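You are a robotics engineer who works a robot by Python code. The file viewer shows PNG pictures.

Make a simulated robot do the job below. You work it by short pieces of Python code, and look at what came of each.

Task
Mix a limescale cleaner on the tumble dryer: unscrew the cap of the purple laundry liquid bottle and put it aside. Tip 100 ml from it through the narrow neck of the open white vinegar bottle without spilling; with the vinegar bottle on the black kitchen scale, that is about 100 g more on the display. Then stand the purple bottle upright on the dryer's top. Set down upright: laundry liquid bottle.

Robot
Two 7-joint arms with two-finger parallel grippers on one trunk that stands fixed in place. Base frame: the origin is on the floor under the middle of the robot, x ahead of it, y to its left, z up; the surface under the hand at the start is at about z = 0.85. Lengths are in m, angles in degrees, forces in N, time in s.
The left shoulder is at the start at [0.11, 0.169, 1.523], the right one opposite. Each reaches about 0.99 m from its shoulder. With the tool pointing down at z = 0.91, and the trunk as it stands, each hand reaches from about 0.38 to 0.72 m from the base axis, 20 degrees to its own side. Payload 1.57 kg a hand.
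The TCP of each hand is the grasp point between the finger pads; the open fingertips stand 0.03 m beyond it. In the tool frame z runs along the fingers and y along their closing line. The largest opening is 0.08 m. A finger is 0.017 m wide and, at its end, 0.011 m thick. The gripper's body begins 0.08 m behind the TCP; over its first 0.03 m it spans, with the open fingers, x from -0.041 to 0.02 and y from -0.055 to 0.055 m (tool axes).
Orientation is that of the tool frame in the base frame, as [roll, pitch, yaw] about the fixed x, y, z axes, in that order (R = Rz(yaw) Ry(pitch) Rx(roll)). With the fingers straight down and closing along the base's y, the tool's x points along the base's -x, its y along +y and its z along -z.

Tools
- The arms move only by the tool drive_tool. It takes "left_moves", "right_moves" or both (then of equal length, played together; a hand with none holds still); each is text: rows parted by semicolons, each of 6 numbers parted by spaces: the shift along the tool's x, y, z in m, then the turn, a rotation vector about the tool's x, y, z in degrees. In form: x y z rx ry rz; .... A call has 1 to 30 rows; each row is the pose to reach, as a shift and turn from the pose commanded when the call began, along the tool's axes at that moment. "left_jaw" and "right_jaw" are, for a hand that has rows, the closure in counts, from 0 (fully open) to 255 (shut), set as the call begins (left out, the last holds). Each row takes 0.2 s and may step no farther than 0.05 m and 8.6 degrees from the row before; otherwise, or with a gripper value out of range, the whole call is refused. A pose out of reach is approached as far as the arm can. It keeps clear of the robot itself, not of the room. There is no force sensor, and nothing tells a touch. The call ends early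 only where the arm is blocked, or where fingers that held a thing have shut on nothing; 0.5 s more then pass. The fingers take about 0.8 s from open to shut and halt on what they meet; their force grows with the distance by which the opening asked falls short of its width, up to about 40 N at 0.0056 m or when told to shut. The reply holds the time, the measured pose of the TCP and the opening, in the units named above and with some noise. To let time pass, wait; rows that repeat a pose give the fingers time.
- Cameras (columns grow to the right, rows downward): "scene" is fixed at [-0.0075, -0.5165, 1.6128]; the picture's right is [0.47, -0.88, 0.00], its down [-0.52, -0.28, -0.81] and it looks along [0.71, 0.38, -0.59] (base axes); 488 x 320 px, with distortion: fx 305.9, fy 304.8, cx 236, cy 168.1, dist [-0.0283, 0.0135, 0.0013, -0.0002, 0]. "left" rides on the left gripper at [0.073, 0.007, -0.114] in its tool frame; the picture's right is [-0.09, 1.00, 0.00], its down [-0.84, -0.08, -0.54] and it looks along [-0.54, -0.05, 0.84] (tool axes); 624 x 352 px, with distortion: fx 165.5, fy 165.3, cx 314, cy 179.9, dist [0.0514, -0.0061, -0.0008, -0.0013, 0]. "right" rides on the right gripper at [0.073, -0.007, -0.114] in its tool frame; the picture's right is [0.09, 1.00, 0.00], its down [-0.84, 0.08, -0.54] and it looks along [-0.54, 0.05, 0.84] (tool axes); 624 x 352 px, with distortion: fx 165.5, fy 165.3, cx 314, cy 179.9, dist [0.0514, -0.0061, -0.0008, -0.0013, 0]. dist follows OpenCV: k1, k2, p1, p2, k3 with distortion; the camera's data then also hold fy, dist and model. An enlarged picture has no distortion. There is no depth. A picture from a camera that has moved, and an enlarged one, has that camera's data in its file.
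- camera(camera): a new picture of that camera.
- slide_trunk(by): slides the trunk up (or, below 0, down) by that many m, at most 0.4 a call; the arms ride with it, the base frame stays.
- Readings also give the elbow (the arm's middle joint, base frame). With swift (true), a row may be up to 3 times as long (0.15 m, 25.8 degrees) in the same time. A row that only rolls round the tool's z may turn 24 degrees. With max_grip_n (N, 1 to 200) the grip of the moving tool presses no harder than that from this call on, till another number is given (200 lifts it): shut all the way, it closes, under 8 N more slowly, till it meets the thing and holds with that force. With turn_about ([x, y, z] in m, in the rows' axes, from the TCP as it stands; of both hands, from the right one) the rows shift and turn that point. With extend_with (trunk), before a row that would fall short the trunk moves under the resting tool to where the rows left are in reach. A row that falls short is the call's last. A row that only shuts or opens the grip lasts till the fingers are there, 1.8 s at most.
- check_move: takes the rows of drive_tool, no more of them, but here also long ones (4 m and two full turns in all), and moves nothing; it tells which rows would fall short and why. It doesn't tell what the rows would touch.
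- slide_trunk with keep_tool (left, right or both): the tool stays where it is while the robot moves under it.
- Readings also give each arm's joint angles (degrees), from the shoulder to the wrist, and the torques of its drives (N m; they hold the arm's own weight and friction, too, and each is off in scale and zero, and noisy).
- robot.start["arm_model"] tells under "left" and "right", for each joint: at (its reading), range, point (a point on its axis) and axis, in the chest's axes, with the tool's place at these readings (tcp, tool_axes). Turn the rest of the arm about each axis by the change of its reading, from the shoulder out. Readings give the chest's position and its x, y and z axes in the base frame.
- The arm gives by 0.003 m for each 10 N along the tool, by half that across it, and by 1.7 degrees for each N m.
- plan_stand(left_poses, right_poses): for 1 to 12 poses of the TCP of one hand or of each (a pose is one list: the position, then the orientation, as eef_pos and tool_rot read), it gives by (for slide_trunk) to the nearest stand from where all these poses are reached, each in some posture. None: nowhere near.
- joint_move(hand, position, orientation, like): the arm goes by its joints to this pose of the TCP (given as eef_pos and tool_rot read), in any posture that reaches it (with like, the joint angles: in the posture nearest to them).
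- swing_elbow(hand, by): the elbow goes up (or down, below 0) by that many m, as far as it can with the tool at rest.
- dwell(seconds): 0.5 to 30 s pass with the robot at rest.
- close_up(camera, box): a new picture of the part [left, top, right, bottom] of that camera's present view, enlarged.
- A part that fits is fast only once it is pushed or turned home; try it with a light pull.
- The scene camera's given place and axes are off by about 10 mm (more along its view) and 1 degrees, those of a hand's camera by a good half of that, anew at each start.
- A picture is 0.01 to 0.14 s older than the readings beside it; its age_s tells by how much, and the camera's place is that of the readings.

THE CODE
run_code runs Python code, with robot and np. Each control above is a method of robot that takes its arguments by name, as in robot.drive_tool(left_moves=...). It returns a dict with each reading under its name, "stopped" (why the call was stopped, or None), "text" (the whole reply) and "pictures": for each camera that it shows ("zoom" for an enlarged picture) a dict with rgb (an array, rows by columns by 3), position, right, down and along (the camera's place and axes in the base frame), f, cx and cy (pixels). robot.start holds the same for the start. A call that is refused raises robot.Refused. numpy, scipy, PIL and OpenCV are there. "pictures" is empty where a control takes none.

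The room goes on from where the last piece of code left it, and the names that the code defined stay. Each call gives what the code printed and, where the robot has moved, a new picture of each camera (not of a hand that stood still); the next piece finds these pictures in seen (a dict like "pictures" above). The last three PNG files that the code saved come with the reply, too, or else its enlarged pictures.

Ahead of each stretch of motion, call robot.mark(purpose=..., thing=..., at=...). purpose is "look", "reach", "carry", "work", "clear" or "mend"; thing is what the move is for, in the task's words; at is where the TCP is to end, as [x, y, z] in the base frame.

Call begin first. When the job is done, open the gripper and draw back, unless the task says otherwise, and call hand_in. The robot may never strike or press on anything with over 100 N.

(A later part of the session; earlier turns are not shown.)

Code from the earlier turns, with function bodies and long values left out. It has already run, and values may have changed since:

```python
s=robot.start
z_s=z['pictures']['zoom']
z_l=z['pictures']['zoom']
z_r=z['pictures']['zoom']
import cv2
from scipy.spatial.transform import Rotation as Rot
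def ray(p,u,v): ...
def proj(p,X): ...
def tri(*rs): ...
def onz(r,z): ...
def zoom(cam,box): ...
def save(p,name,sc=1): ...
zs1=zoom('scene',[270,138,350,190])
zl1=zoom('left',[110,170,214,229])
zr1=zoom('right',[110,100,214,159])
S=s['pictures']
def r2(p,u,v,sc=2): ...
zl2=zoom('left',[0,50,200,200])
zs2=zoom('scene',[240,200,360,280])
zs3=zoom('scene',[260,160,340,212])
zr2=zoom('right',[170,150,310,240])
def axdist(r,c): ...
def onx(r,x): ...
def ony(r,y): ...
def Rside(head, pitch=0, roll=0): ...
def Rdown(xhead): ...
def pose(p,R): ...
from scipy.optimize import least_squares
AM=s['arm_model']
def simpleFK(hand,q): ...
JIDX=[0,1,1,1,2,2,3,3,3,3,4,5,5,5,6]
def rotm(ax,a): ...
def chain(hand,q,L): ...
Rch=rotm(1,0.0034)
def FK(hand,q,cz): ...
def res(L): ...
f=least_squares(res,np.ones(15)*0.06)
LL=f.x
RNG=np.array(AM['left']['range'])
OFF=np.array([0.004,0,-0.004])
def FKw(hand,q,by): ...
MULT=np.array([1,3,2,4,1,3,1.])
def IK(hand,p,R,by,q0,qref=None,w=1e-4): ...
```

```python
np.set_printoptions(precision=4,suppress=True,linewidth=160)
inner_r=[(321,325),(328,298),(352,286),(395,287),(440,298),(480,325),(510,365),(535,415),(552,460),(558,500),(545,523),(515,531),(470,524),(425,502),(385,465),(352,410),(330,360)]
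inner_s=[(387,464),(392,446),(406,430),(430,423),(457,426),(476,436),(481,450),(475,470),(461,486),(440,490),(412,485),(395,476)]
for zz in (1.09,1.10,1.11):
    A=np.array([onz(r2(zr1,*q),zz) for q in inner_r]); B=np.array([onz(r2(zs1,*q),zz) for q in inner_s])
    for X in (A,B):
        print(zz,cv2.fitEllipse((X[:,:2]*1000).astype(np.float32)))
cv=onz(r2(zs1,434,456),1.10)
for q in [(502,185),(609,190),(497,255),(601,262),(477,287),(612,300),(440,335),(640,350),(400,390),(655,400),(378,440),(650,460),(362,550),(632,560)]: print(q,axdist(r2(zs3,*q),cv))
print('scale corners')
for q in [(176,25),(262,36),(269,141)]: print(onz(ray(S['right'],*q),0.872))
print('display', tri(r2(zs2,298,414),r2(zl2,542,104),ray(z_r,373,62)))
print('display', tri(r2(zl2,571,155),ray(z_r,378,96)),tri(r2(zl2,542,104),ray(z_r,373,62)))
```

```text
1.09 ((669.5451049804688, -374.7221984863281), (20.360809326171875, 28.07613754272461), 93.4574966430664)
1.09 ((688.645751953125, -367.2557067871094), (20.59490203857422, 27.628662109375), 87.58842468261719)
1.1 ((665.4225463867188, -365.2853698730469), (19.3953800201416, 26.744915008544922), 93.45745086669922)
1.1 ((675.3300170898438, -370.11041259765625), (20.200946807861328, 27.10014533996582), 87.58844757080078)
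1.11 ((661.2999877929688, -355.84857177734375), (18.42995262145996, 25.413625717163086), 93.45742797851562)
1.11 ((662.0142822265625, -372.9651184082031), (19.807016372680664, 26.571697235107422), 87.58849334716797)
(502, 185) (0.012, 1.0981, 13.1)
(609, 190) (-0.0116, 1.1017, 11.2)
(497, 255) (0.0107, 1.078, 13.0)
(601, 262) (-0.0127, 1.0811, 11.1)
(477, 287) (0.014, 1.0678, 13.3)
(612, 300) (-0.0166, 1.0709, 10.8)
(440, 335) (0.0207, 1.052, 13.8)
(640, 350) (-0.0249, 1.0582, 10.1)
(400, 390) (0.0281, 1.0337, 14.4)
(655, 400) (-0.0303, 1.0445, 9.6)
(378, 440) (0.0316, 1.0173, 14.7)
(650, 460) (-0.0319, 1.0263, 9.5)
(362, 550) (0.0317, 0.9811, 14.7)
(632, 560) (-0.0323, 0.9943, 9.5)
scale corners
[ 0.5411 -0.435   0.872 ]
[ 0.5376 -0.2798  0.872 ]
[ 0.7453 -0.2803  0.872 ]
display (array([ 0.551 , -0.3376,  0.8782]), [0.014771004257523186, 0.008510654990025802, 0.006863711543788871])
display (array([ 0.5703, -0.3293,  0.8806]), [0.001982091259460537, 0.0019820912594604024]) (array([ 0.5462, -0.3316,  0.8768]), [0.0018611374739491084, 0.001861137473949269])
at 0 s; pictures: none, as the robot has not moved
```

```python
np.set_printoptions(precision=3,suppress=True,linewidth=160)
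PB=np.array([0.891,-0.320,0.965]); VM=np.array([0.668,-0.369,1.10])
BY=-0.34
Rg=Rside(-48,8); zg=Rg.apply([0,0,1]); pg=PB-0.004*zg; pg[2]=0.965
q,e,er=IK('right',pg,Rg,BY,[6,26,-8,7,-82,-18,-109]); print('grasp',q,e,er)
ppre=pg-0.11*zg
qpre,e,er=IK('right',ppre,Rg,BY,[20,28,-20,12,-82,-25,-109]); print('pre',qpre,e,er); print(FKw('right',qpre,BY)[0])
q0=np.array(s['right_joint angles']); PL=FKw('left',s['left_joint angles'],0)[0]
for a in np.linspace(0,1,9):
    P,R=FKw('right',q0+(qpre-q0)*a,0); print(P[-1],P[-3], np.min(np.linalg.norm(P[:,None]-PL[None],axis=2)).round(3))
print(robot.plan_stand(right_poses=[pose(pg,Rg),pose(ppre,Rg)])['text'])
for by in (-0.1,-0.15,-0.2):
    for xy in ((0.70,-0.13),(0.68,-0.10),(0.66,-0.12)):
        q,e,er=IK('left',np.array([*xy,1.09]),Rdown(180),by,s['left_joint angles']); print(by,xy,q,round(e,4),round(er,1))
for head in (-45,-60,-75):
  for roll in (0,60,100):
    R=Rside(head,8,roll); lip=R.apply([0.082,0.01,-0.008])
    q,e,er=IK('right',VM+[0,0,0.01]-lip,R,-0.15,qpre); print(head,roll,q,round(e,4),FKw('right',q,-0.15)[0][[5,9,12,15]].ravel())
```

```text
grasp [   2.433   27.367   -5.591    3.49   -78.083  -19.362 -102.483] 8.485215727267119e-06 0.0025027075803494988
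pre [  14.517   21.214  -22.853   11.433  -92.874  -24.357 -119.446] 3.4871997493723973e-06 0.0011001180136536693
[[ 0.114 -0.169  1.18 ]
 [ 0.114 -0.169  1.094]
 [ 0.134 -0.174  1.042]
 [ 0.172 -0.184  0.999]
 [ 0.222 -0.197  0.973]
 [ 0.274 -0.188  0.95 ]
 [ 0.321 -0.155  0.931]
 [ 0.368 -0.128  0.924]
 [ 0.417 -0.103  0.928]
 [ 0.47  -0.08   0.942]
 [ 0.52  -0.063  0.967]
 [ 0.567 -0.047  0.99 ]
 [ 0.621 -0.052  1.006]
 [ 0.673 -0.078  1.01 ]
 [ 0.713 -0.122  1.002]
 [ 0.815 -0.236  0.98 ]]
[ 0.655 -0.168  1.186] [ 0.655 -0.169  1.401] 0.339
[ 0.698 -0.184  1.185] [ 0.667 -0.164  1.397] 0.335
[ 0.734 -0.201  1.19 ] [ 0.676 -0.158  1.393] 0.326
[ 0.764 -0.219  1.2  ] [ 0.683 -0.151  1.387] 0.312
[ 0.787 -0.235  1.216] [ 0.687 -0.141  1.381] 0.297
[ 0.803 -0.247  1.236] [ 0.687 -0.13   1.375] 0.281
[ 0.813 -0.252  1.261] [ 0.685 -0.115  1.367] 0.266
[ 0.816 -0.249  1.29 ] [ 0.68  -0.098  1.359] 0.251
[ 0.815 -0.236  1.32 ] [ 0.673 -0.078  1.35 ] 0.236
by: -0.4
-0.1 (0.7, -0.13) [-27.023  33.927  -0.035   0.554   0.014 -32.825  27.094] 0.0151 5.5
-0.1 (0.68, -0.1) [-25.227  34.02   -0.159   0.693   0.068 -34.544  25.555] 0.0033 1.2
-0.1 (0.66, -0.12) [-23.444  33.894  -3.007   1.      1.262 -35.187  29.674] 0.0002 0.1
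-0.15 (0.7, -0.13) [-27.029  35.606  -0.03    0.565   0.018 -34.234  27.092] 0.0174 6.4
-0.15 (0.68, -0.1) [-25.325  35.753  -0.091   0.694   0.057 -35.98   25.519] 0.0057 2.1
-0.15 (0.66, -0.12) [-27.604  35.782  -0.219   0.74    0.138 -36.477  28.069] 0.0024 0.9
-0.2 (0.7, -0.13) [-27.036  37.     -0.025   1.002   0.018 -35.74   27.09 ] 0.0213 7.8
-0.2 (0.68, -0.1) [-25.382  37.     -0.052   1.471   0.041 -37.768  25.497] 0.0099 3.6
-0.2 (0.66, -0.12) [-27.817  37.     -0.076   1.596   0.06  -38.333  27.987] 0.0066 2.4
-45 0 [  13.796    5.441  -20.028   26.275  -76.021  -13.543 -151.798] 0.0 [ 0.165 -0.162  1.064  0.34  -0.102  0.986  0.477 -0.173  1.054  0.673 -0.359  1.028]
-45 60 [ 13.153   9.65  -22.523  22.923 -88.173 -16.022 -83.889] 0.0 [ 0.199 -0.167  1.077  0.384 -0.085  1.028  0.527 -0.133  1.102  0.724 -0.318  1.077]
-45 100 [ 13.505  11.927 -23.855  23.326 -85.676 -17.683 -52.024] 0.0 [ 0.217 -0.17   1.087  0.404 -0.086  1.063  0.535 -0.136  1.155  0.732 -0.321  1.133]
-60 0 [  13.617    8.758  -20.192   21.173 -102.968  -19.203 -122.733] 0.0 [ 0.192 -0.168  1.073  0.375 -0.093  1.     0.527 -0.136  1.055  0.675 -0.361  1.028]
-60 60 [ 11.881  14.309 -18.19   16.854 -98.813 -22.922 -59.381] 0.0 [ 0.234 -0.176  1.096  0.43  -0.098  1.044  0.585 -0.112  1.103  0.736 -0.334  1.077]
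-60 100 [ 11.249  16.276 -17.985  17.581 -94.649 -23.825 -27.656] 0.0 [ 0.247 -0.178  1.107  0.447 -0.101  1.076  0.592 -0.117  1.156  0.742 -0.339  1.133]
-75 0 [  14.225   13.56   -18.573   14.663 -107.807  -27.344 -105.463] 0.0 [ 0.228 -0.179  1.093  0.422 -0.101  1.023  0.583 -0.114  1.058  0.677 -0.363  1.028]
-75 60 [  7.791  20.524 -12.552   9.038 -93.525 -29.657 -40.075] 0.0 [ 0.273 -0.178  1.134  0.484 -0.113  1.085  0.647 -0.105  1.109  0.742 -0.353  1.077]
-75 100 [  7.15   21.867 -12.003  10.181 -91.564 -29.801  -8.222] 0.0 [ 0.279 -0.178  1.143  0.495 -0.116  1.115  0.652 -0.111  1.161  0.747 -0.359  1.133]
at 0 s; pictures: scene
```

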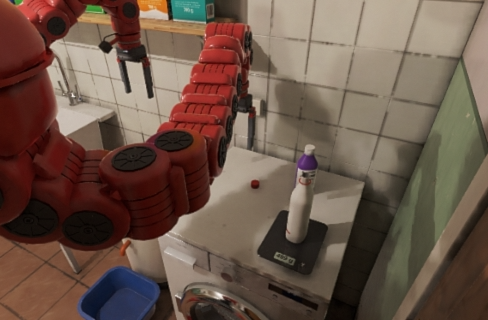

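```python
def clr(P):
    # clearance of the arm's centre line from the dryer box and the vinegar axis
    lo=np.array([0.5,-0.52,0]);hi=np.array([1.06,0.072,0.85])
    d=np.linalg.norm(P-np.clip(P,lo,hi),axis=1)
    v=np.c_[np.full(len(P),VM[0]),np.full(len(P),VM[1]),np.clip(P[:,2],0.87,1.10)]
    return d[:-1].min().round(3), np.linalg.norm(P-v,axis=1)[:-1].min().round(3)
for BY in (-0.30,-0.33):
  Rg=Rside(-48,10); zg=Rg.apply([0,0,1]); pg=PB-0.004*zg; pg[2]=0.965
  for name,p in (('g',pg),('pre',pg-0.09*zg)):
    for ref in ([10,22,-15,10,-82,-25,-109],[25,27,-25,6,-82,-25,-109],[35,30,-33,4,-82,-25,-109],[20,33,-25,-4,-82,-25,-109]):
        q,e,er=IK('right',p,Rg,BY,ref); print(BY,name,q.round(1),round(e,4),clr(FKw('right',q,BY)[0]),FKw('right',q,BY)[0][9])
```

```text
-0.3 g [  2.6  27.6  -5.5   1.5 -80.2 -18.9 -95.3] 0.0 (np.float64(0.142), np.float64(0.203)) [ 0.529 -0.138  1.017]
-0.3 g [  6.4  28.3  -8.2   0.3 -81.9 -19.3 -92. ] 0.0 (np.float64(0.142), np.float64(0.203)) [ 0.53  -0.143  1.025]
-0.3 g [  7.7  28.8  -9.1  -0.5 -82.7 -19.4 -89.9] 0.0 (np.float64(0.142), np.float64(0.203)) [ 0.53  -0.144  1.03 ]
-0.3 g [  8.5  29.7  -9.7  -1.9 -83.7 -19.4 -86.4] 0.0 (np.float64(0.142), np.float64(0.203)) [ 0.532 -0.145  1.039]
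-0.3 pre [   9.5   21.   -17.2   11.2  -86.2  -23.4 -117. ] 0.0 (np.float64(0.116), np.float64(0.239)) [ 0.48  -0.09   0.965]
-0.3 pre [  26.6   23.1  -27.7    6.1  -93.1  -24.7 -105.4] 0.0 (np.float64(0.145), np.float64(0.239)) [ 0.477 -0.113  0.993]
-0.3 pre [ 32.9  25.9 -31.1   2.5 -89.6 -25.7 -96.8] 0.0 (np.float64(0.158), np.float64(0.239)) [ 0.478 -0.127  1.017]
-0.3 pre [ 35.2  30.2 -32.8  -1.6 -80.4 -25.9 -86. ] 0.0 (np.float64(0.158), np.float64(0.239)) [ 0.482 -0.134  1.05 ]
-0.33 g [   4.8   27.8   -7.1    2.8  -76.9  -19.6 -101.8] 0.0 (np.float64(0.142), np.float64(0.203)) [ 0.529 -0.14   0.999]
-0.33 g [ 10.   28.8 -10.7   1.2 -79.  -20.  -97.3] 0.0 (np.float64(0.142), np.float64(0.203)) [ 0.529 -0.147  1.01 ]
-0.33 g [ 11.8  29.5 -11.9   0.1 -79.7 -20.1 -94.4] 0.0 (np.float64(0.142), np.float64(0.203)) [ 0.529 -0.149  1.017]
-0.33 g [ 12.9  30.8 -12.7  -1.8 -80.5 -20.  -89.7] 0.0 (np.float64(0.142), np.float64(0.203)) [ 0.531 -0.15   1.03 ]
-0.33 pre [  10.4   21.9  -18.1   11.4  -84.9  -24.  -120.5] 0.0 (np.float64(0.105), np.float64(0.239)) [ 0.483 -0.09   0.953]
-0.33 pre [  27.4   24.3  -28.5    6.3  -90.2  -25.3 -108.6] 0.0 (np.float64(0.134), np.float64(0.239)) [ 0.479 -0.115  0.982]
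-0.33 pre [  33.5   27.   -31.8    3.   -86.2  -26.1 -100.3] 0.0 (np.float64(0.156), np.float64(0.239)) [ 0.479 -0.128  1.005]
-0.33 pre [ 36.2  31.1 -33.5  -0.8 -77.  -26.2 -90.2] 0.0 (np.float64(0.158), np.float64(0.239)) [ 0.481 -0.135  1.036]
at 0 s; pictures: none, as the robot has not moved
```

```python
BY=-0.31
Rg=Rside(-48,10); zg=Rg.apply([0,0,1]); pg=PB-0.004*zg; pg[2]=0.965
ppre=pg-0.10*zg
def show(r):
    print(r['text'])
robot.mark(purpose='reach',thing='purple laundry liquid bottle',at=[float(a) for a in pg])
pp=pose(ppre+[0,0,-BY],Rg)
r=robot.joint_move(hand='right',position=pp[:3],orientation=pp[3:],like=[28,23.5,-29,6.5,-92,-25,-106]); show(r)
r_hi=r
hiR=robot.camera(camera='right')['pictures']['right']; save(hiR,'a.png',2)
```

```text
clock: 3.6
left_eef_pos: [0.6553, 0.1697, 1.2691]
left_tool_rot: [-179.9, -0.1, 179.9]
left_opening: 0.0799
left_joint angles: [47.5, 37.3, -29.2, 4.7, 21.3, -39.6, 19.6]
left_joint torques: [-0.35, 8.91, 3.39, 2.03, -0.11, -0.08, 0.04]
left_elbow: [0.4697, 0.2348, 1.4856]
right_eef_pos: [0.8236, -0.2439, 1.2922]
right_tool_rot: [179.7, -79.9, -47.7]
right_opening: 0.08
right_joint angles: [30.2, 23.8, -30.6, 5.3, -93.3, -25.6, -104.5]
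right_joint torques: [-0.16, 16.79, -4.36, 4.68, -2.19, 0.06, -0.09]
right_elbow: [0.4677, -0.1135, 1.3057]
trunk travel left (down, up): [-0.837, 0.053]
chest position: [0.0052, -0.0007, 1.4389]
chest axes: [[1.0, 0.0, -0.0035], [0.0, 1.0, -0.0003], [0.0035, 0.0003, 1.0]]
at 4 s; pictures: scene, right, a.png
```

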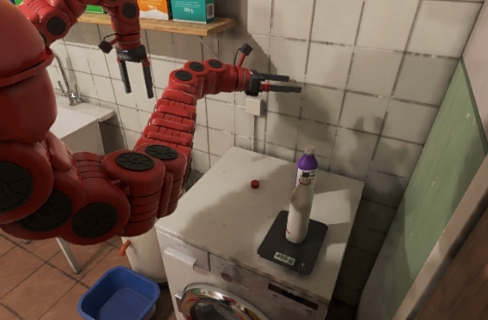

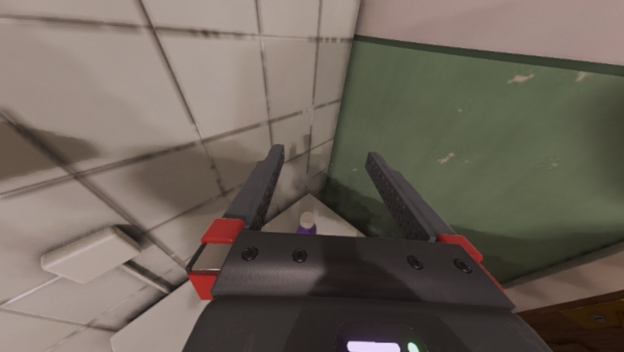

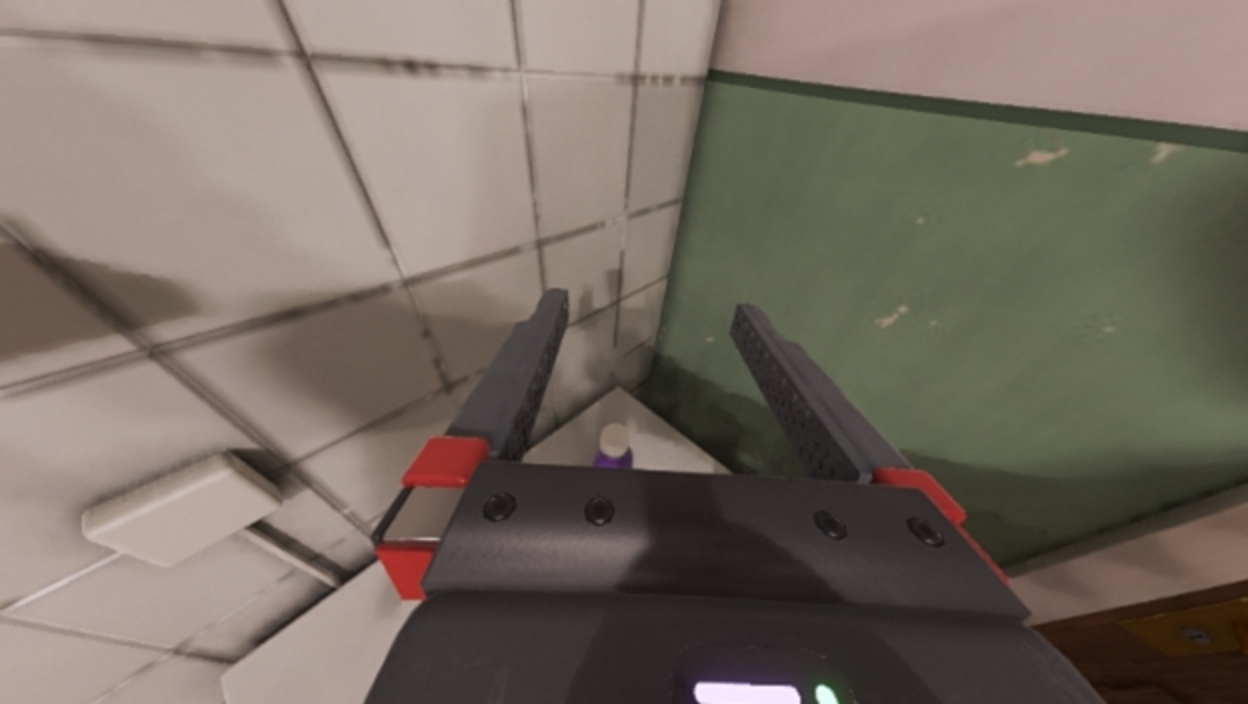

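```python
h1=zoom('right',[258,182,362,241]); save(h1,'a.png',2)
h2=zoom('scene',[232,55,312,107]); save(h2,'b.png',2)
h3=zoom('scene',[105,55,185,107]); save(h3,'c.png',2)
```

```text
at 4 s; pictures: a.png, b.png, c.png
```

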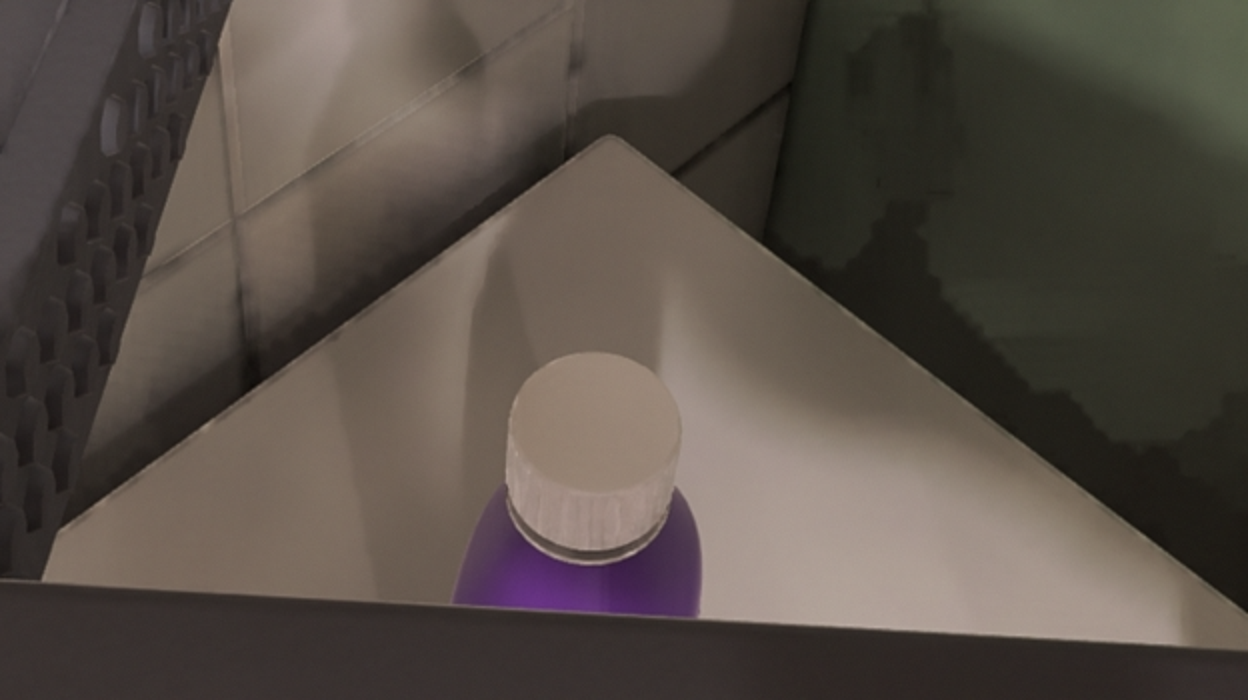

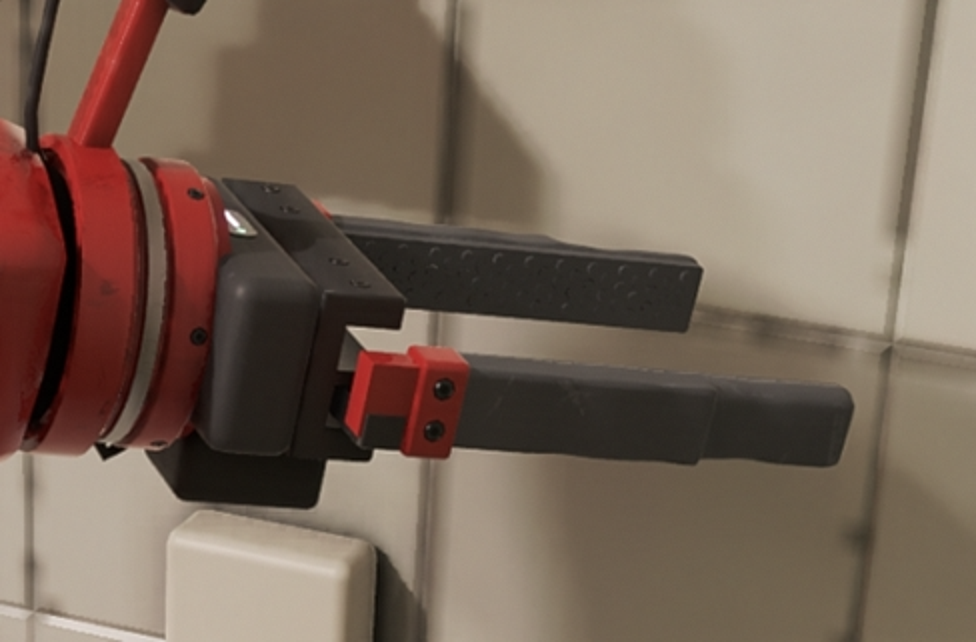

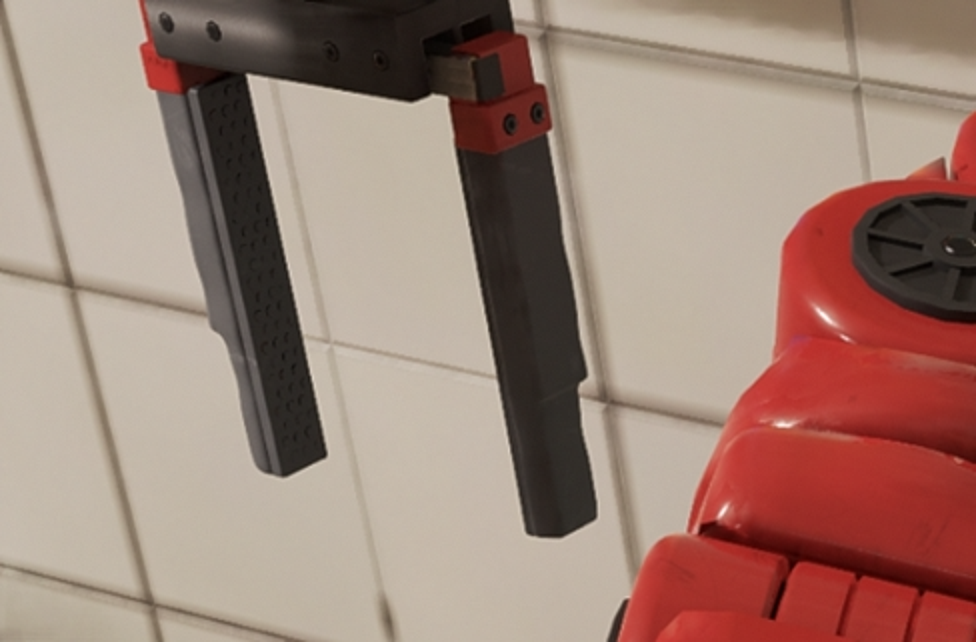

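```python
np.set_printoptions(precision=4,suppress=True,linewidth=160)
X,e=tri(r2(zs1,489,116),r2(zl1,395,609),r2(h1,595,422)); print(X,e,onz(r2(h1,595,422),1.053))
assert np.linalg.norm(X[:2]-PB[:2])<0.012
r=robot.slide_trunk(by=BY); show(r); r_pre=r
```

```text
[ 0.8964 -0.3278  1.0544] [0.005995356432474542, 0.007777870841552991, 0.011296333562520997] [ 0.9035 -0.3405  1.053 ]
clock: 8.0
left_eef_pos: [0.6542, 0.1691, 0.9603]
left_tool_rot: [-179.9, -0.1, 179.9]
left_opening: 0.0799
left_joint angles: [47.4, 37.3, -29.1, 4.7, 21.3, -39.6, 19.6]
left_joint torques: [-1.03, 8.82, 3.21, 2.34, -0.12, -0.1, 0.0]
left_elbow: [0.4683, 0.2321, 1.1785]
right_eef_pos: [0.8231, -0.2436, 0.9832]
right_tool_rot: [179.7, -79.9, -47.7]
right_opening: 0.08
right_joint angles: [29.9, 23.8, -30.4, 5.4, -93.1, -25.6, -104.6]
right_joint torques: [-1.14, 16.74, -3.58, 5.21, -2.16, 0.07, -0.03]
right_elbow: [0.4669, -0.1152, 1.001]
trunk travel left (down, up): [-0.527, 0.363]
chest position: [0.0044, 0.0009, 1.1299]
chest axes: [[1.0, 0.0, -0.0034], [0.0, 1.0, -0.0003], [0.0034, 0.0003, 1.0]]
at 8 s; pictures: scene, right, left
```

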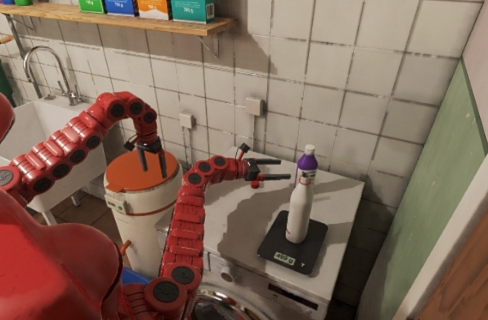

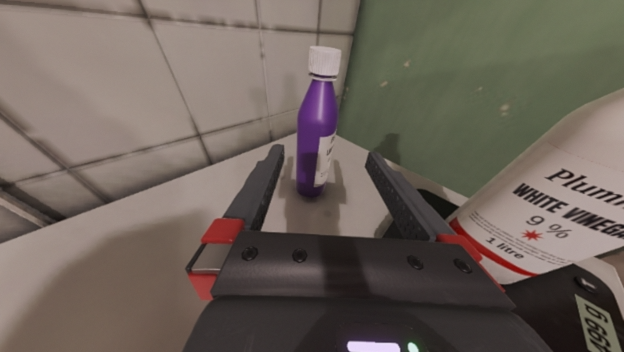

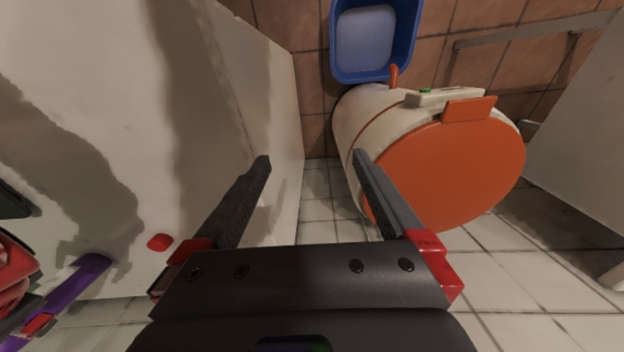

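```python
p1=zoom('right',[255,125,395,204]); save(p1,'a.png',2)
p2=zoom('left',[240,125,380,204]); save(p2,'b.png',2)
p3=zoom('scene',[232,138,322,197]); save(p3,'c.png',2)
preR=seen['right']; preL=seen['left']; preS=seen['scene']
```

```text
at 8 s; pictures: a.png, b.png, c.png
```

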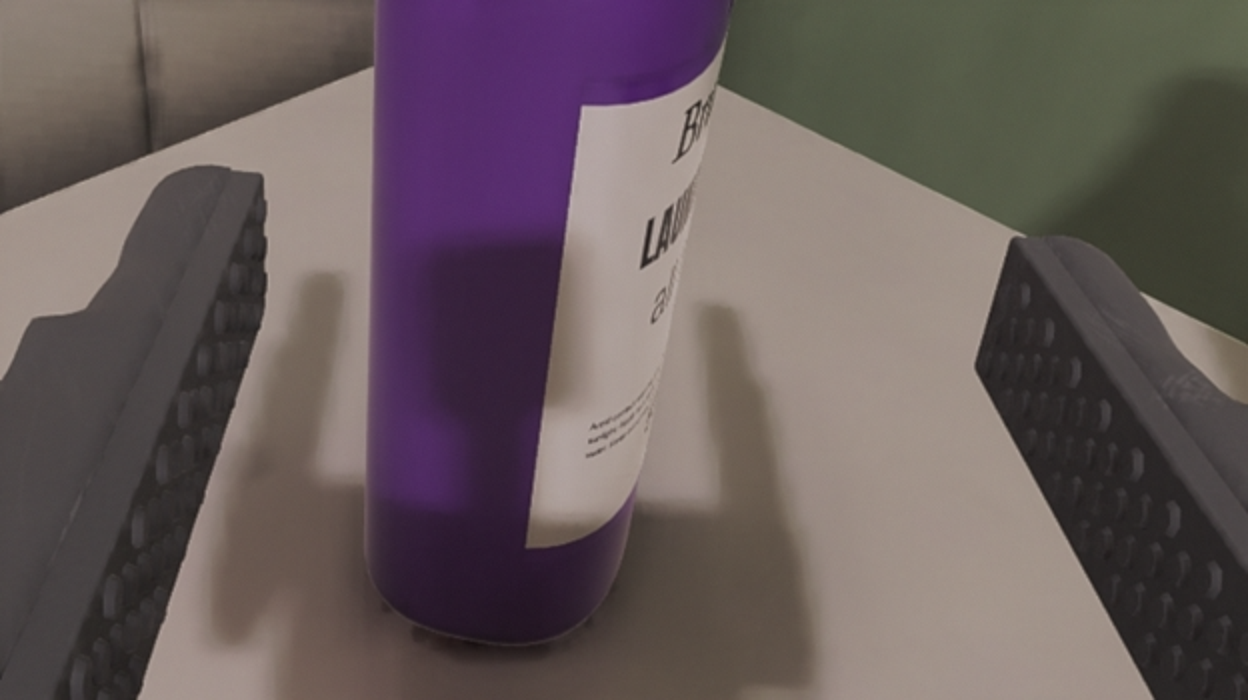

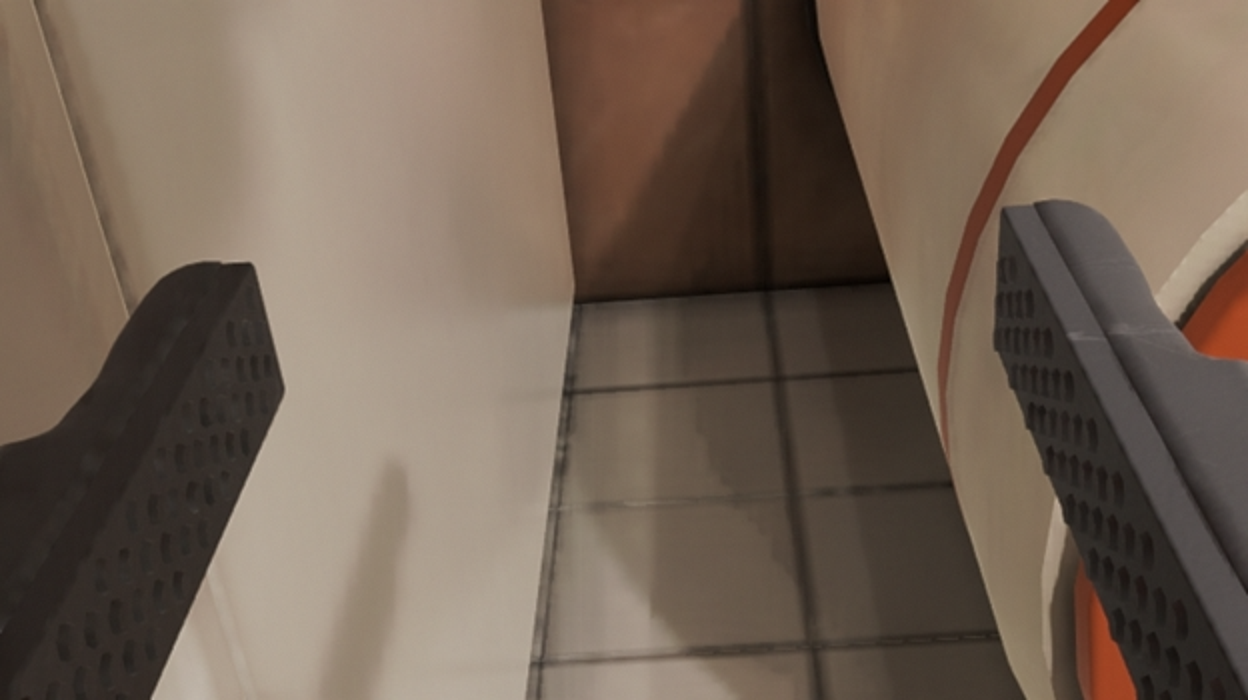

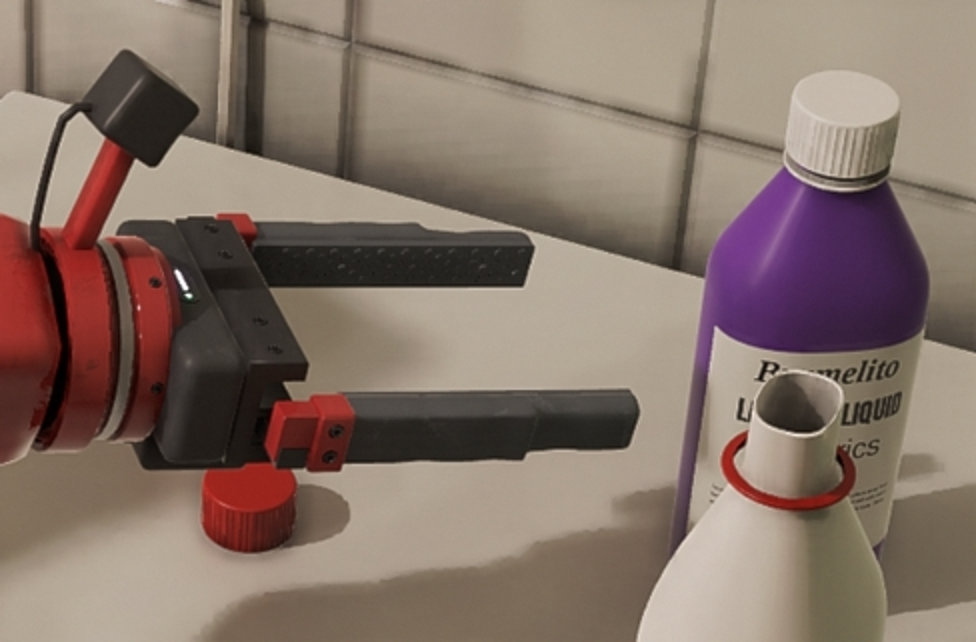

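```python
p4=zoom('right',[255,36,395,115]); save(p4,'a.png',2)
p5=zoom('right',[480,215,624,352]); save(p5,'b.png',2)
p6=zoom('scene',[110,135,190,187]); save(p6,'c.png',2)
```

```text
at 8 s; pictures: a.png, b.png, c.png
```

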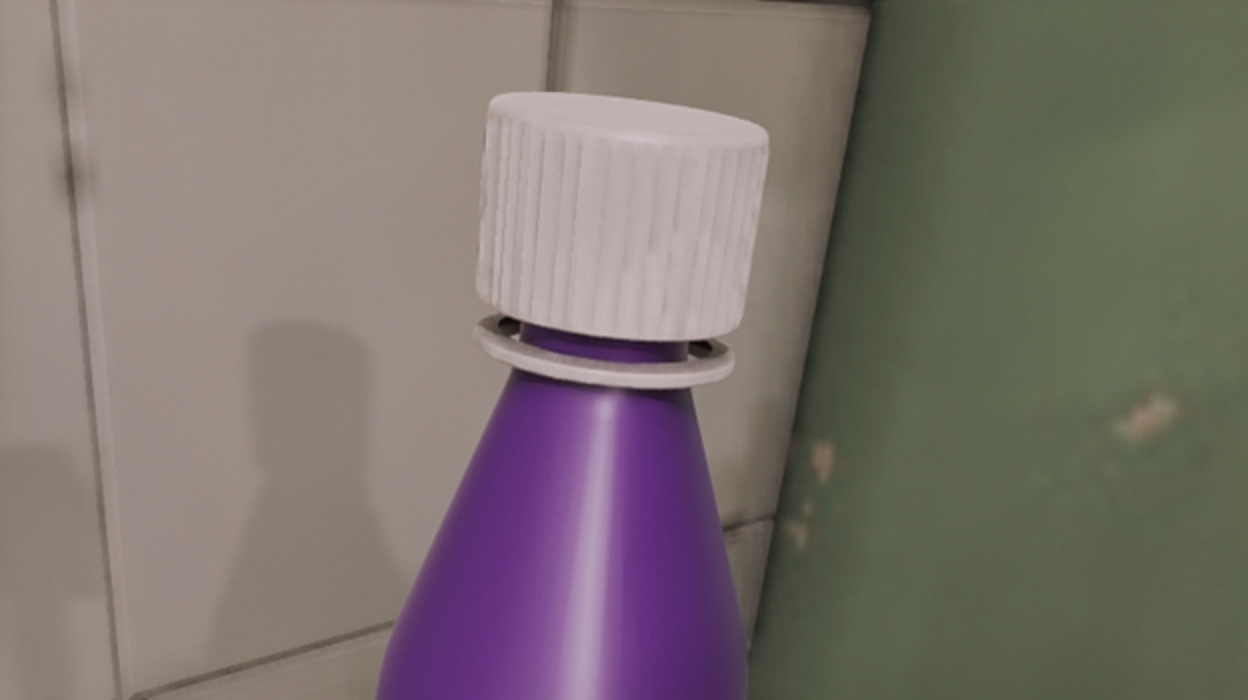

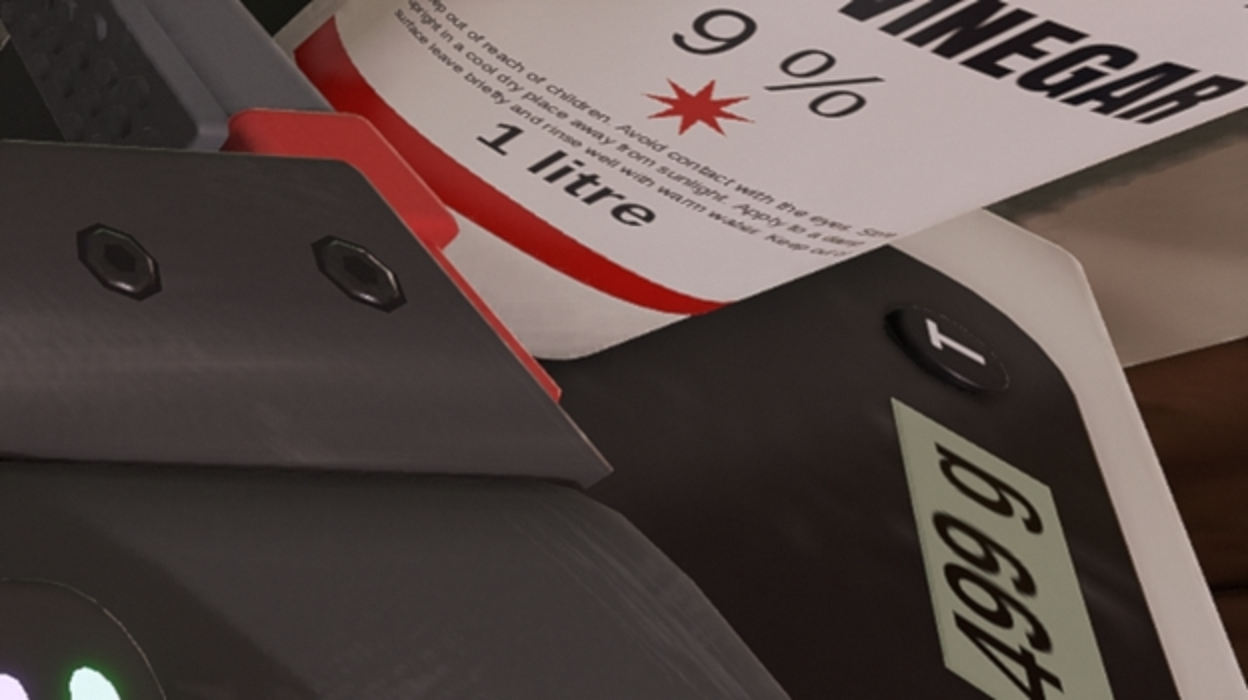

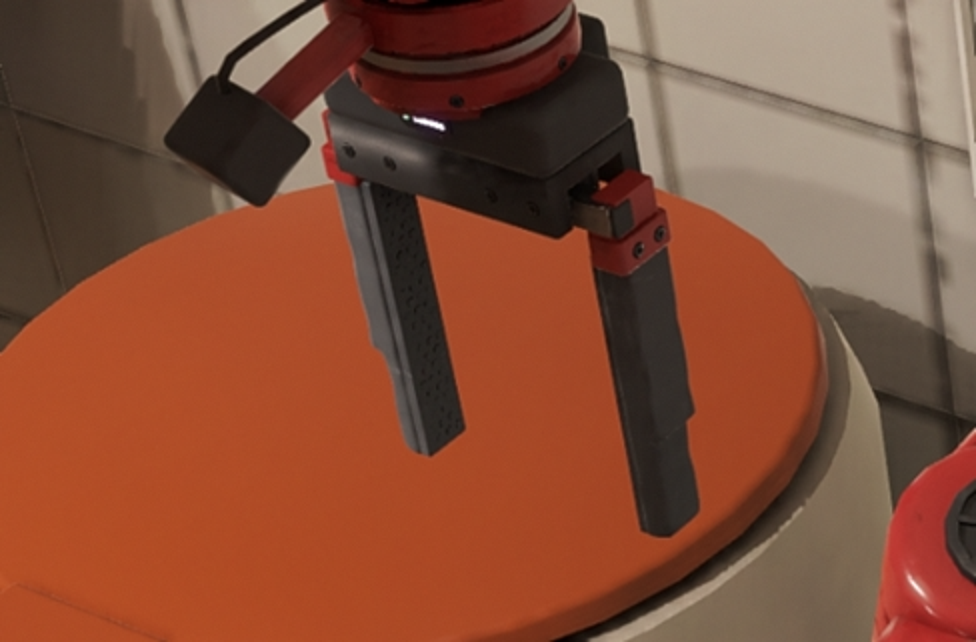

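```python
def TP(r,h): return np.array(r[h+'_eef_pos']),Rot.from_euler('xyz',r[h+'_tool_rot'],degrees=True)
OBS=[]  # name,cam,pic,u,v
def ob(name,cam,p,u,v,sc=2): OBS.append((name,cam,p,(u+.5)/sc-.5,(v+.5)/sc-.5))
for a in [('scene',zs1,489,116),('left',zl1,395,609),('right',h1,595,422),('right',p4,629,118),('scene',p3,846,99)]: ob('cap',*a)
for a in [('scene',zs1,434,456),('right',zr1,439,408),('scene',p3,798,402)]: ob('mouth',*a)
for a in [('scene',zs1,341,371),('left',zl1,678,307),('right',p1,582,106),('scene',p3,714,325)]: ob('lTL',*a)
for a in [('left',zl1,885,126),('right',p1,526,548)]: ob('lBL',*a)
for a in [('right',z_r,360,218,1),('left',zl2,549,362),('right',p5,698,107)]: ob('star',*a)
for a in [('scene',zs2,298,414),('right',z_r,378,96,1),('left',zl2,571,155),('right',p5,945,667)]: ob('dTL',*a)
for a in [('scene',zs2,450,473),('right',z_r,311,88,1),('left',zl2,472,164),('right',p5,891,397)]: ob('dTR',*a)
for a in [('scene',zs2,431,523),('right',z_r,305,55,1),('left',zl2,441,114),('right',p5,1049,487)]: ob('dBR',*a)
for a in [('scene',zs2,276,460),('right',z_r,375,62,1),('left',zl2,542,104)]: ob('dBL',*a)
for a in [('scene',p3,249,484),('left',z_l,465,99,1),('right',zr2,1211,196)]: ob('red',*a)
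for a in [('left',zl1,612,550),('right',h1,611,134),('right',zr2,395,511),('scene',z_s,381,112,1)]: ob('BR',*a)
for a in [('left',zl2,217,40),('right',p5,1078,258)]: ob('FR',*a)
TIP=[]
def tip(cam,p,r,h,sx,sy,u,v,sc=2): TIP.append((cam,p,TP(r,h),r[h+'_opening']/2,sx,sy,(u+.5)/sc-.5,(v+.5)/sc-.5))
for a in [(1,-1,263,174),(1,1,1011,238),(-1,1,976,368)]: tip('right',p1,r_pre,'right',*a)
for a in [(1,-1,251,262),(-1,-1,284,390),(1,1,1002,208)]: tip('left',p2,r_pre,'left',*a)
for a in [(1,-1,703,267),(-1,-1,687,332),(1,1,845,385)]: tip('scene',h2,r_hi,'right',*a)
for a in [(1,-1,533,248),(-1,-1,523,286),(1,1,630,389)]: tip('scene',p3,r_pre,'right',*a)
for a in [(1,1,281,477),(-1,1,327,456),(1,-1,526,533)]: tip('scene',h3,r_hi,'left',*a)
for a in [(1,1,429,457),(-1,1,465,428),(1,-1,641,529)]: tip('scene',p6,r_pre,'left',*a)
CAL={c:np.zeros(6) for c in ('scene','left','right')}
def fix(p,cam,c=None):
    c=CAL[cam] if c is None else c
    M=np.stack([p['right'],p['down'],p['along']],1)
    M2=M@Rot.from_rotvec(c[3:]).as_matrix()
    q=dict(p); q['position']=np.array(p['position'])+M@c[:3]; q['right'],q['down'],q['along']=M2.T
    return q
def BA(verbose=True):
    global PTS,TG
    names=sorted({o[0] for o in OBS}); cams=list(CAL)
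    X0=[tri(*[ray(o[2],o[3],o[4]) for o in OBS if o[0]==n])[0] for n in names]
    def f(x):
        C={c:x[6*i:6*i+6] for i,c in enumerate(cams)}; g=x[18:21]; X=dict(zip(names,x[21:].reshape(-1,3))); out=[]
        def rs(cam,p,P,u,v):
            q=fix(p,cam,C[cam]); o,d=ray(q,u,v); w=P-o; dist=np.linalg.norm(w)
            e1=np.cross(d,q['down']); e1/=np.linalg.norm(e1); e2=np.cross(d,e1)
            sg=np.hypot(0.0004,0.0012*dist if cam!='scene' else 0.0005*dist)
            return [w@e1/sg,w@e2/sg]
        for n,cam,p,u,v in OBS: out+=rs(cam,p,X[n],u,v)
        for cam,p,(t,R),ho,sx,sy,u,v in TIP: out+=rs(cam,p,t+R.apply([sx*(0.0085+g[0]),sy*(ho+g[1]),0.03+g[2]]),u,v)
        for c in cams:
            k=1 if c=='scene' else 0.6
            out+=list(C[c][:3]/(0.01*k))+list(C[c][3:]/np.radians(k))
        return np.r_[out,g/0.001]
    r=least_squares(f,np.r_[np.zeros(21),np.ravel(X0)],x_scale=0.01,loss='soft_l1',f_scale=2)
    for i,c in enumerate(cams): CAL[c]=r.x[6*i:6*i+6]; print(c,CAL[c][:3],np.degrees(CAL[c][3:]))
    TG=r.x[18:21]; print('tip',TG)
    cov=np.linalg.inv(r.jac.T@r.jac); sd=np.sqrt(np.diag(cov))[21:].reshape(-1,3)
    PTS=dict(zip(names,r.x[21:].reshape(-1,3)))
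    for i,n in enumerate(names): print(n,PTS[n],sd[i])
    print(np.round(r.fun,1))
BA()
```

```text
scene [ 0.0009 -0.002   0.0028] [0.0139 0.3192 0.4832]
left [ 0.0023  0.0024 -0.0037] [-0.2743  0.2729 -0.7221]
right [-0.0129  0.0059 -0.0027] [-0.1171  0.1678  0.146 ]
tip [-0.0004  0.0009 -0.0009]
BR [ 1.0765 -0.5281  0.8469] [0.0014 0.0011 0.0015]
FR [ 0.5093 -0.5253  0.8484] [0.0016 0.003  0.0019]
cap [ 0.9067 -0.3264  1.0504] [0.0006 0.0005 0.0005]
dBL [ 0.5526 -0.3461  0.8681] [0.0007 0.001  0.0011]
dBR [ 0.5529 -0.4066  0.8682] [0.0006 0.001  0.0009]
dTL [ 0.5769 -0.3462  0.8682] [0.0006 0.0009 0.0008]
dTR [ 0.5769 -0.4062  0.8686] [0.0006 0.001  0.0009]
lBL [ 0.8783 -0.299   0.8838] [0.0057 0.0077 0.0095]
lTL [ 0.88   -0.3011  0.9698] [0.0007 0.0006 0.0006]
mouth [ 0.6695 -0.3758  1.1068] [0.0008 0.0008 0.0008]
red [ 0.8498 -0.1498  0.8679] [0.0011 0.0006 0.0013]
star [ 0.6704 -0.3466  0.9489] [0.0006 0.0009 0.0009]
[-0.1  0.5 -0.5 -0.3  0.4 -0.7 -0.6 -0.1 -0.5  0.1  0.1 -0.   0.3 -0.4  0.2 -0.4  0.2  0.6  0.  -0.1 -0.1 -0.2 -0.3 -0.4 -0.   0.3  0.1  0.1  0.3 -0.8 -0.2
  0.7 -0.2 -0.2 -0.5  0.4 -0.1  0.4 -0.6  0.8  0.   0.2 -0.6 -0.1 -1.1  0.  -0.1  0.3 -0.4  0.4  0.3 -0.2 -0.2  0.1  0.6 -0.4  0.2  0.1  1.  -0.2  0.9 -0.8
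 -0.   0.2 -0.  -0.9  0.7 -1.9 -1.   0.3 -0.6  0.3  0.1  0.6  0.5  0.7  0.3  0.3  0.6 -0.6  0.1 -0.5  0.4  0.1 -0.2  0.3  0.4  0.4 -0.1  0.1  0.1 -0.   0.
  0.1 -0.9 -0.2 -0.5  0.3  0.9 -0.  -0.2  1.   0.7 -0.   0.7 -0.  -0.6  0.4  0.1  0.5 -0.  -0.1 -0.3  0.1  0.  -0.5  0.2 -1.2  0.1 -0.2  0.3  0.   0.3  0.5
  0.4  0.4 -0.6 -0.5  0.5 -1.2 -2.1  1.  -0.5 -0.2  0.3  0.2 -0.4  0.9 -0.9]
at 8 s; pictures: none, as the robot has not moved
```

```python
def rc(p,cam,u,v,sc=2): return r2(fix(p,cam),u,v,sc)
C=PTS['cap']
for q in [(329,320),(321,380),(312,450),(301,530),(581,330),(577,380),(563,460),(547,540)]: print('s',q,axdist(rc(zs1,'scene',*q),C))
for q in [(545,325),(620,262),(780,131),(740,442),(820,362),(960,224)]: print('l',q,axdist(rc(zl1,'left',*q),C))
for q in [(374,10),(373,100),(369,300),(365,520),(731,10),(716,100),(675,300),(631,520)]: print('r',q,axdist(rc(p1,'right',*q),C))
for q in [(489,106),(769,138),(477,285),(743,315),(521,330),(688,350),(510,375),(692,395),(455,490),(718,520),(392,630),(742,640),(378,695),(747,695)]: print('r4',q,axdist(rc(p4,'right',*q),C))
for q in [(341,371),(365,385),(400,394),(450,399),(500,398),(545,390),(575,377)]: print(onz(rc(zs1,'scene',*q),PTS['lTL'][2])-C)
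qn=np.array(r_pre['right_joint angles'])
print(FKw('right',qn,BY)[0][-1],r_pre['right_eef_pos'])
for head in (-40,-43,-46,-48):
  for short in (0.004,0.012):
    R=Rside(head,10); z=R.apply([0,0,1]); p=C-short*z; p[2]=0.965
    q,e,er=IK('right',p,R,BY,[6,28,-8,1,-82,-19,-92]); print(head,short,q.round(1),round(e,4),clr(FKw('right',q,BY)[0]))
```

```text
s (329, 320) (0.0363, 0.9731, 14.0)
s (321, 380) (0.0362, 0.951, 14.0)
s (312, 450) (0.036, 0.9245, 14.0)
s (301, 530) (0.0359, 0.8933, 13.9)
s (581, 330) (-0.0357, 0.9832, 9.5)
s (577, 380) (-0.0373, 0.9655, 9.4)
s (563, 460) (-0.0376, 0.9359, 9.4)
s (547, 540) (-0.0374, 0.9052, 9.4)
l (545, 325) (-0.0273, 0.9697, -59.9)
l (620, 262) (-0.0276, 0.9421, -59.9)
l (780, 131) (-0.0276, 0.8755, -59.9)
l (740, 442) (0.0265, 0.9685, -54.8)
l (820, 362) (0.0264, 0.934, -54.8)
l (960, 224) (0.0264, 0.8649, -54.8)
r (374, 10) (0.0294, 0.9649, -43.5)
r (373, 100) (0.0292, 0.9491, -43.5)
r (369, 300) (0.0292, 0.9083, -43.5)
r (365, 520) (0.029, 0.8511, -43.6)
r (731, 10) (-0.0271, 0.9714, -57.9)
r (716, 100) (-0.0275, 0.9559, -58.0)
r (675, 300) (-0.0271, 0.9156, -57.9)
r (631, 520) (-0.0269, 0.8591, -57.9)
r4 (489, 106) (0.017, 1.0501, -46.7)
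r4 (769, 138) (-0.0166, 1.0503, -55.2)
r4 (477, 285) (0.0172, 1.032, -46.6)
r4 (743, 315) (-0.0169, 1.0322, -55.3)
r4 (521, 330) (0.0112, 1.0275, -48.1)
r4 (688, 350) (-0.0106, 1.0275, -53.7)
r4 (510, 375) (0.0122, 1.0223, -47.9)
r4 (692, 395) (-0.012, 1.0225, -54.0)
r4 (455, 490) (0.0185, 1.0079, -46.3)
r4 (718, 520) (-0.018, 1.008, -55.6)
r4 (392, 630) (0.0266, 0.9887, -44.2)
r4 (742, 640) (-0.0243, 0.9928, -57.2)
r4 (378, 695) (0.0284, 0.9791, -43.7)
r4 (747, 695) (-0.0265, 0.9853, -57.8)
[-0.0274  0.025  -0.0806]
[-0.0308  0.0165 -0.0806]
[-0.0304  0.0061 -0.0806]
[-0.0261 -0.0076 -0.0806]
[-0.019  -0.0203 -0.0806]
[-0.0091 -0.0308 -0.0806]
[ 0.0012 -0.0368 -0.0806]
[ 0.823  -0.244   0.9821] [0.8231, -0.2436, 0.9832]
-40 0.004 [  18.3   27.2  -14.     2.3  -79.4  -16.8 -100.6] 0.0 (np.float64(0.142), np.float64(0.186))
-40 0.012 [  21.3   26.6  -16.4    3.   -80.1  -17.4 -102.4] 0.0 (np.float64(0.142), np.float64(0.186))
-43 0.004 [ 10.1  28.2  -9.1   0.9 -79.9 -17.1 -96.3] 0.0 (np.float64(0.142), np.float64(0.194))
-43 0.012 [ 14.2  27.4 -12.3   2.1 -79.9 -18.  -98.9] 0.0 (np.float64(0.142), np.float64(0.195))
-46 0.004 [ -1.5  30.1  -1.7  -2.  -83.4 -16.6 -88.2] 0.0019 (np.float64(0.142), np.float64(0.2))
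-46 0.012 [  3.4  29.1  -5.6  -0.3 -81.1 -17.9 -92.4] 0.0 (np.float64(0.142), np.float64(0.203))
-48 0.004 [ -1.8  30.2  -1.7  -2.1 -83.3 -17.1 -87.9] 0.0054 (np.float64(0.143), np.float64(0.2))
-48 0.012 [ -2.5  30.2  -1.8  -2.  -83.2 -17.6 -87.8] 0.0027 (np.float64(0.142), np.float64(0.205))
at 8 s; pictures: none, as the robot has not moved
```

```python
from scipy.spatial.transform import Slerp
CMD={h:TP(r_pre,h) for h in ('left','right')}
LAST=r_pre
def ease(n):
    t=np.arange(1,n+1)/n; return 0.5-0.5*np.cos(np.pi*t)
def seg(a,b,n,e=None):
    e=ease(n) if e is None else e
    rv=(a[1].inv()*b[1]).as_rotvec()
    return [(a[0]+(np.array(b[0])-a[0])*k,a[1]*Rot.from_rotvec(rv*k)) for k in e]
def rows(h,poses):
    p0,R0=CMD[h]; out=[]
    for p,R in poses:
        out.append(' '.join('%.5f'%v for v in np.r_[R0.inv().apply(p-p0),(R0.inv()*R).as_rotvec(degrees=True)]))
    return '; '.join(out)
def check(**k): 
    t=robot.check_move(**{h+'_moves':rows(h,v) for h,v in k.items()})['text']; print(t); return t
def go(left=None,right=None,quiet=False,**kw):
    global LAST
    k={h:v for h,v in (('left',left),('right',right)) if v is not None}
    r=robot.drive_tool(**{h+'_moves':rows(h,v) for h,v in k.items()},**kw)
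    LAST=r
    for h,v in k.items():
        m=TP(r,h)
        if not quiet or r['stopped']: print(h,'err',m[0]-v[-1][0],(v[-1][1].inv()*m[1]).as_rotvec(degrees=True).round(2))
        CMD[h]=v[-1] if not r['stopped'] else m
    if not quiet or r['stopped']: print('stopped:',r['stopped']); print(r['text'])
    return r
Rg=Rside(-44,10); zg=Rg.apply([0,0,1]); pg=C-0.007*zg; pg[2]=0.965
path=seg(CMD['right'],(pg,Rg),8)
if 'every row' in check(right=path): r=go(right=path)
```

```text
every row is in reach
right err [-0.0011 -0.002   0.0007] [-0.1   0.1  -0.05]
stopped: None
clock: 10.8
left_eef_pos: [0.6542, 0.1688, 0.9598]
left_tool_rot: [-179.9, -0.2, 179.9]
left_opening: 0.0799
left_joint angles: [47.5, 37.3, -29.2, 4.7, 21.3, -39.6, 19.6]
left_joint torques: [-0.65, 8.75, 3.56, 2.23, -0.11, -0.09, 0.03]
left_elbow: [0.4683, 0.2321, 1.1785]
right_eef_pos: [0.9006, -0.3236, 0.9657]
right_tool_rot: [179.6, -80.1, -43.7]
right_opening: 0.08
right_joint angles: [11.0, 29.5, -10.0, -1.0, -82.6, -17.6, -90.2]
right_joint torques: [-0.56, 23.48, -1.14, 5.74, -1.66, 0.01, -0.09]
right_elbow: [0.5295, -0.1616, 1.033]
right joints allow a turn about the tool's z of: [270.0, -90.0]
trunk travel left (down, up): [-0.527, 0.363]
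chest position: [0.0046, 0.0006, 1.1299]
chest axes: [[1.0, 0.0002, -0.0036], [-0.0002, 1.0, 0.0], [0.0036, 0.0, 1.0]]
at 11 s; pictures: scene, right
```

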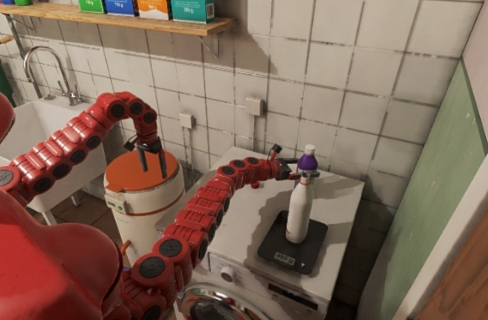

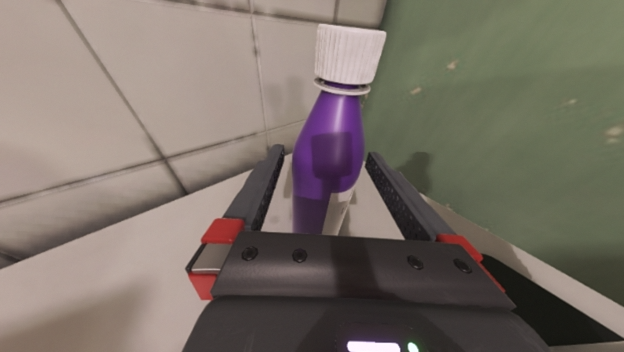

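```python
r_open=r
CMD['right']=(TP(r,'right')[0],CMD['right'][1])
r=go(right=[(pg+[0,0,0.0005],Rg)]*3,right_jaw=255); r_grasp=r
g1=zoom('right',[250,10,430,111]); save(g1,'a.png',2)
g2=zoom('scene',[265,138,345,190]); save(g2,'b.png',2)
g3=zoom('right',[240,135,420,236]); save(g3,'c.png',2)
```

```text
right err [ 0.0018  0.0005 -0.0013] [-0.11  0.   -0.12]
stopped: None
clock: 12.0
left_eef_pos: [0.6543, 0.1688, 0.9598]
left_tool_rot: [-179.9, -0.1, 179.9]
left_opening: 0.0799
left_joint angles: [47.5, 37.3, -29.2, 4.7, 21.3, -39.6, 19.6]
left_joint torques: [-0.63, 8.74, 3.29, 2.01, -0.1, -0.08, 0.04]
left_elbow: [0.4683, 0.2321, 1.1785]
right_eef_pos: [0.9035, -0.3211, 0.9642]
right_tool_rot: [179.2, -80.0, -43.3]
right_opening: 0.0529
right_joint angles: [7.8, 29.7, -8.0, -1.5, -82.9, -17.3, -89.3]
right_joint torques: [-0.59, 24.92, -1.1, 7.32, -1.88, 0.07, -0.07]
right_elbow: [0.5305, -0.1539, 1.0349]
right joints allow a turn about the tool's z of: [270.0, -90.0]
trunk travel left (down, up): [-0.527, 0.363]
chest position: [0.0047, 0.0006, 1.1299]
chest axes: [[1.0, 0.0, -0.0037], [0.0, 1.0, -0.0001], [0.0037, 0.0001, 1.0]]
at 12 s; pictures: scene, right, a.png, b.png, c.png
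```

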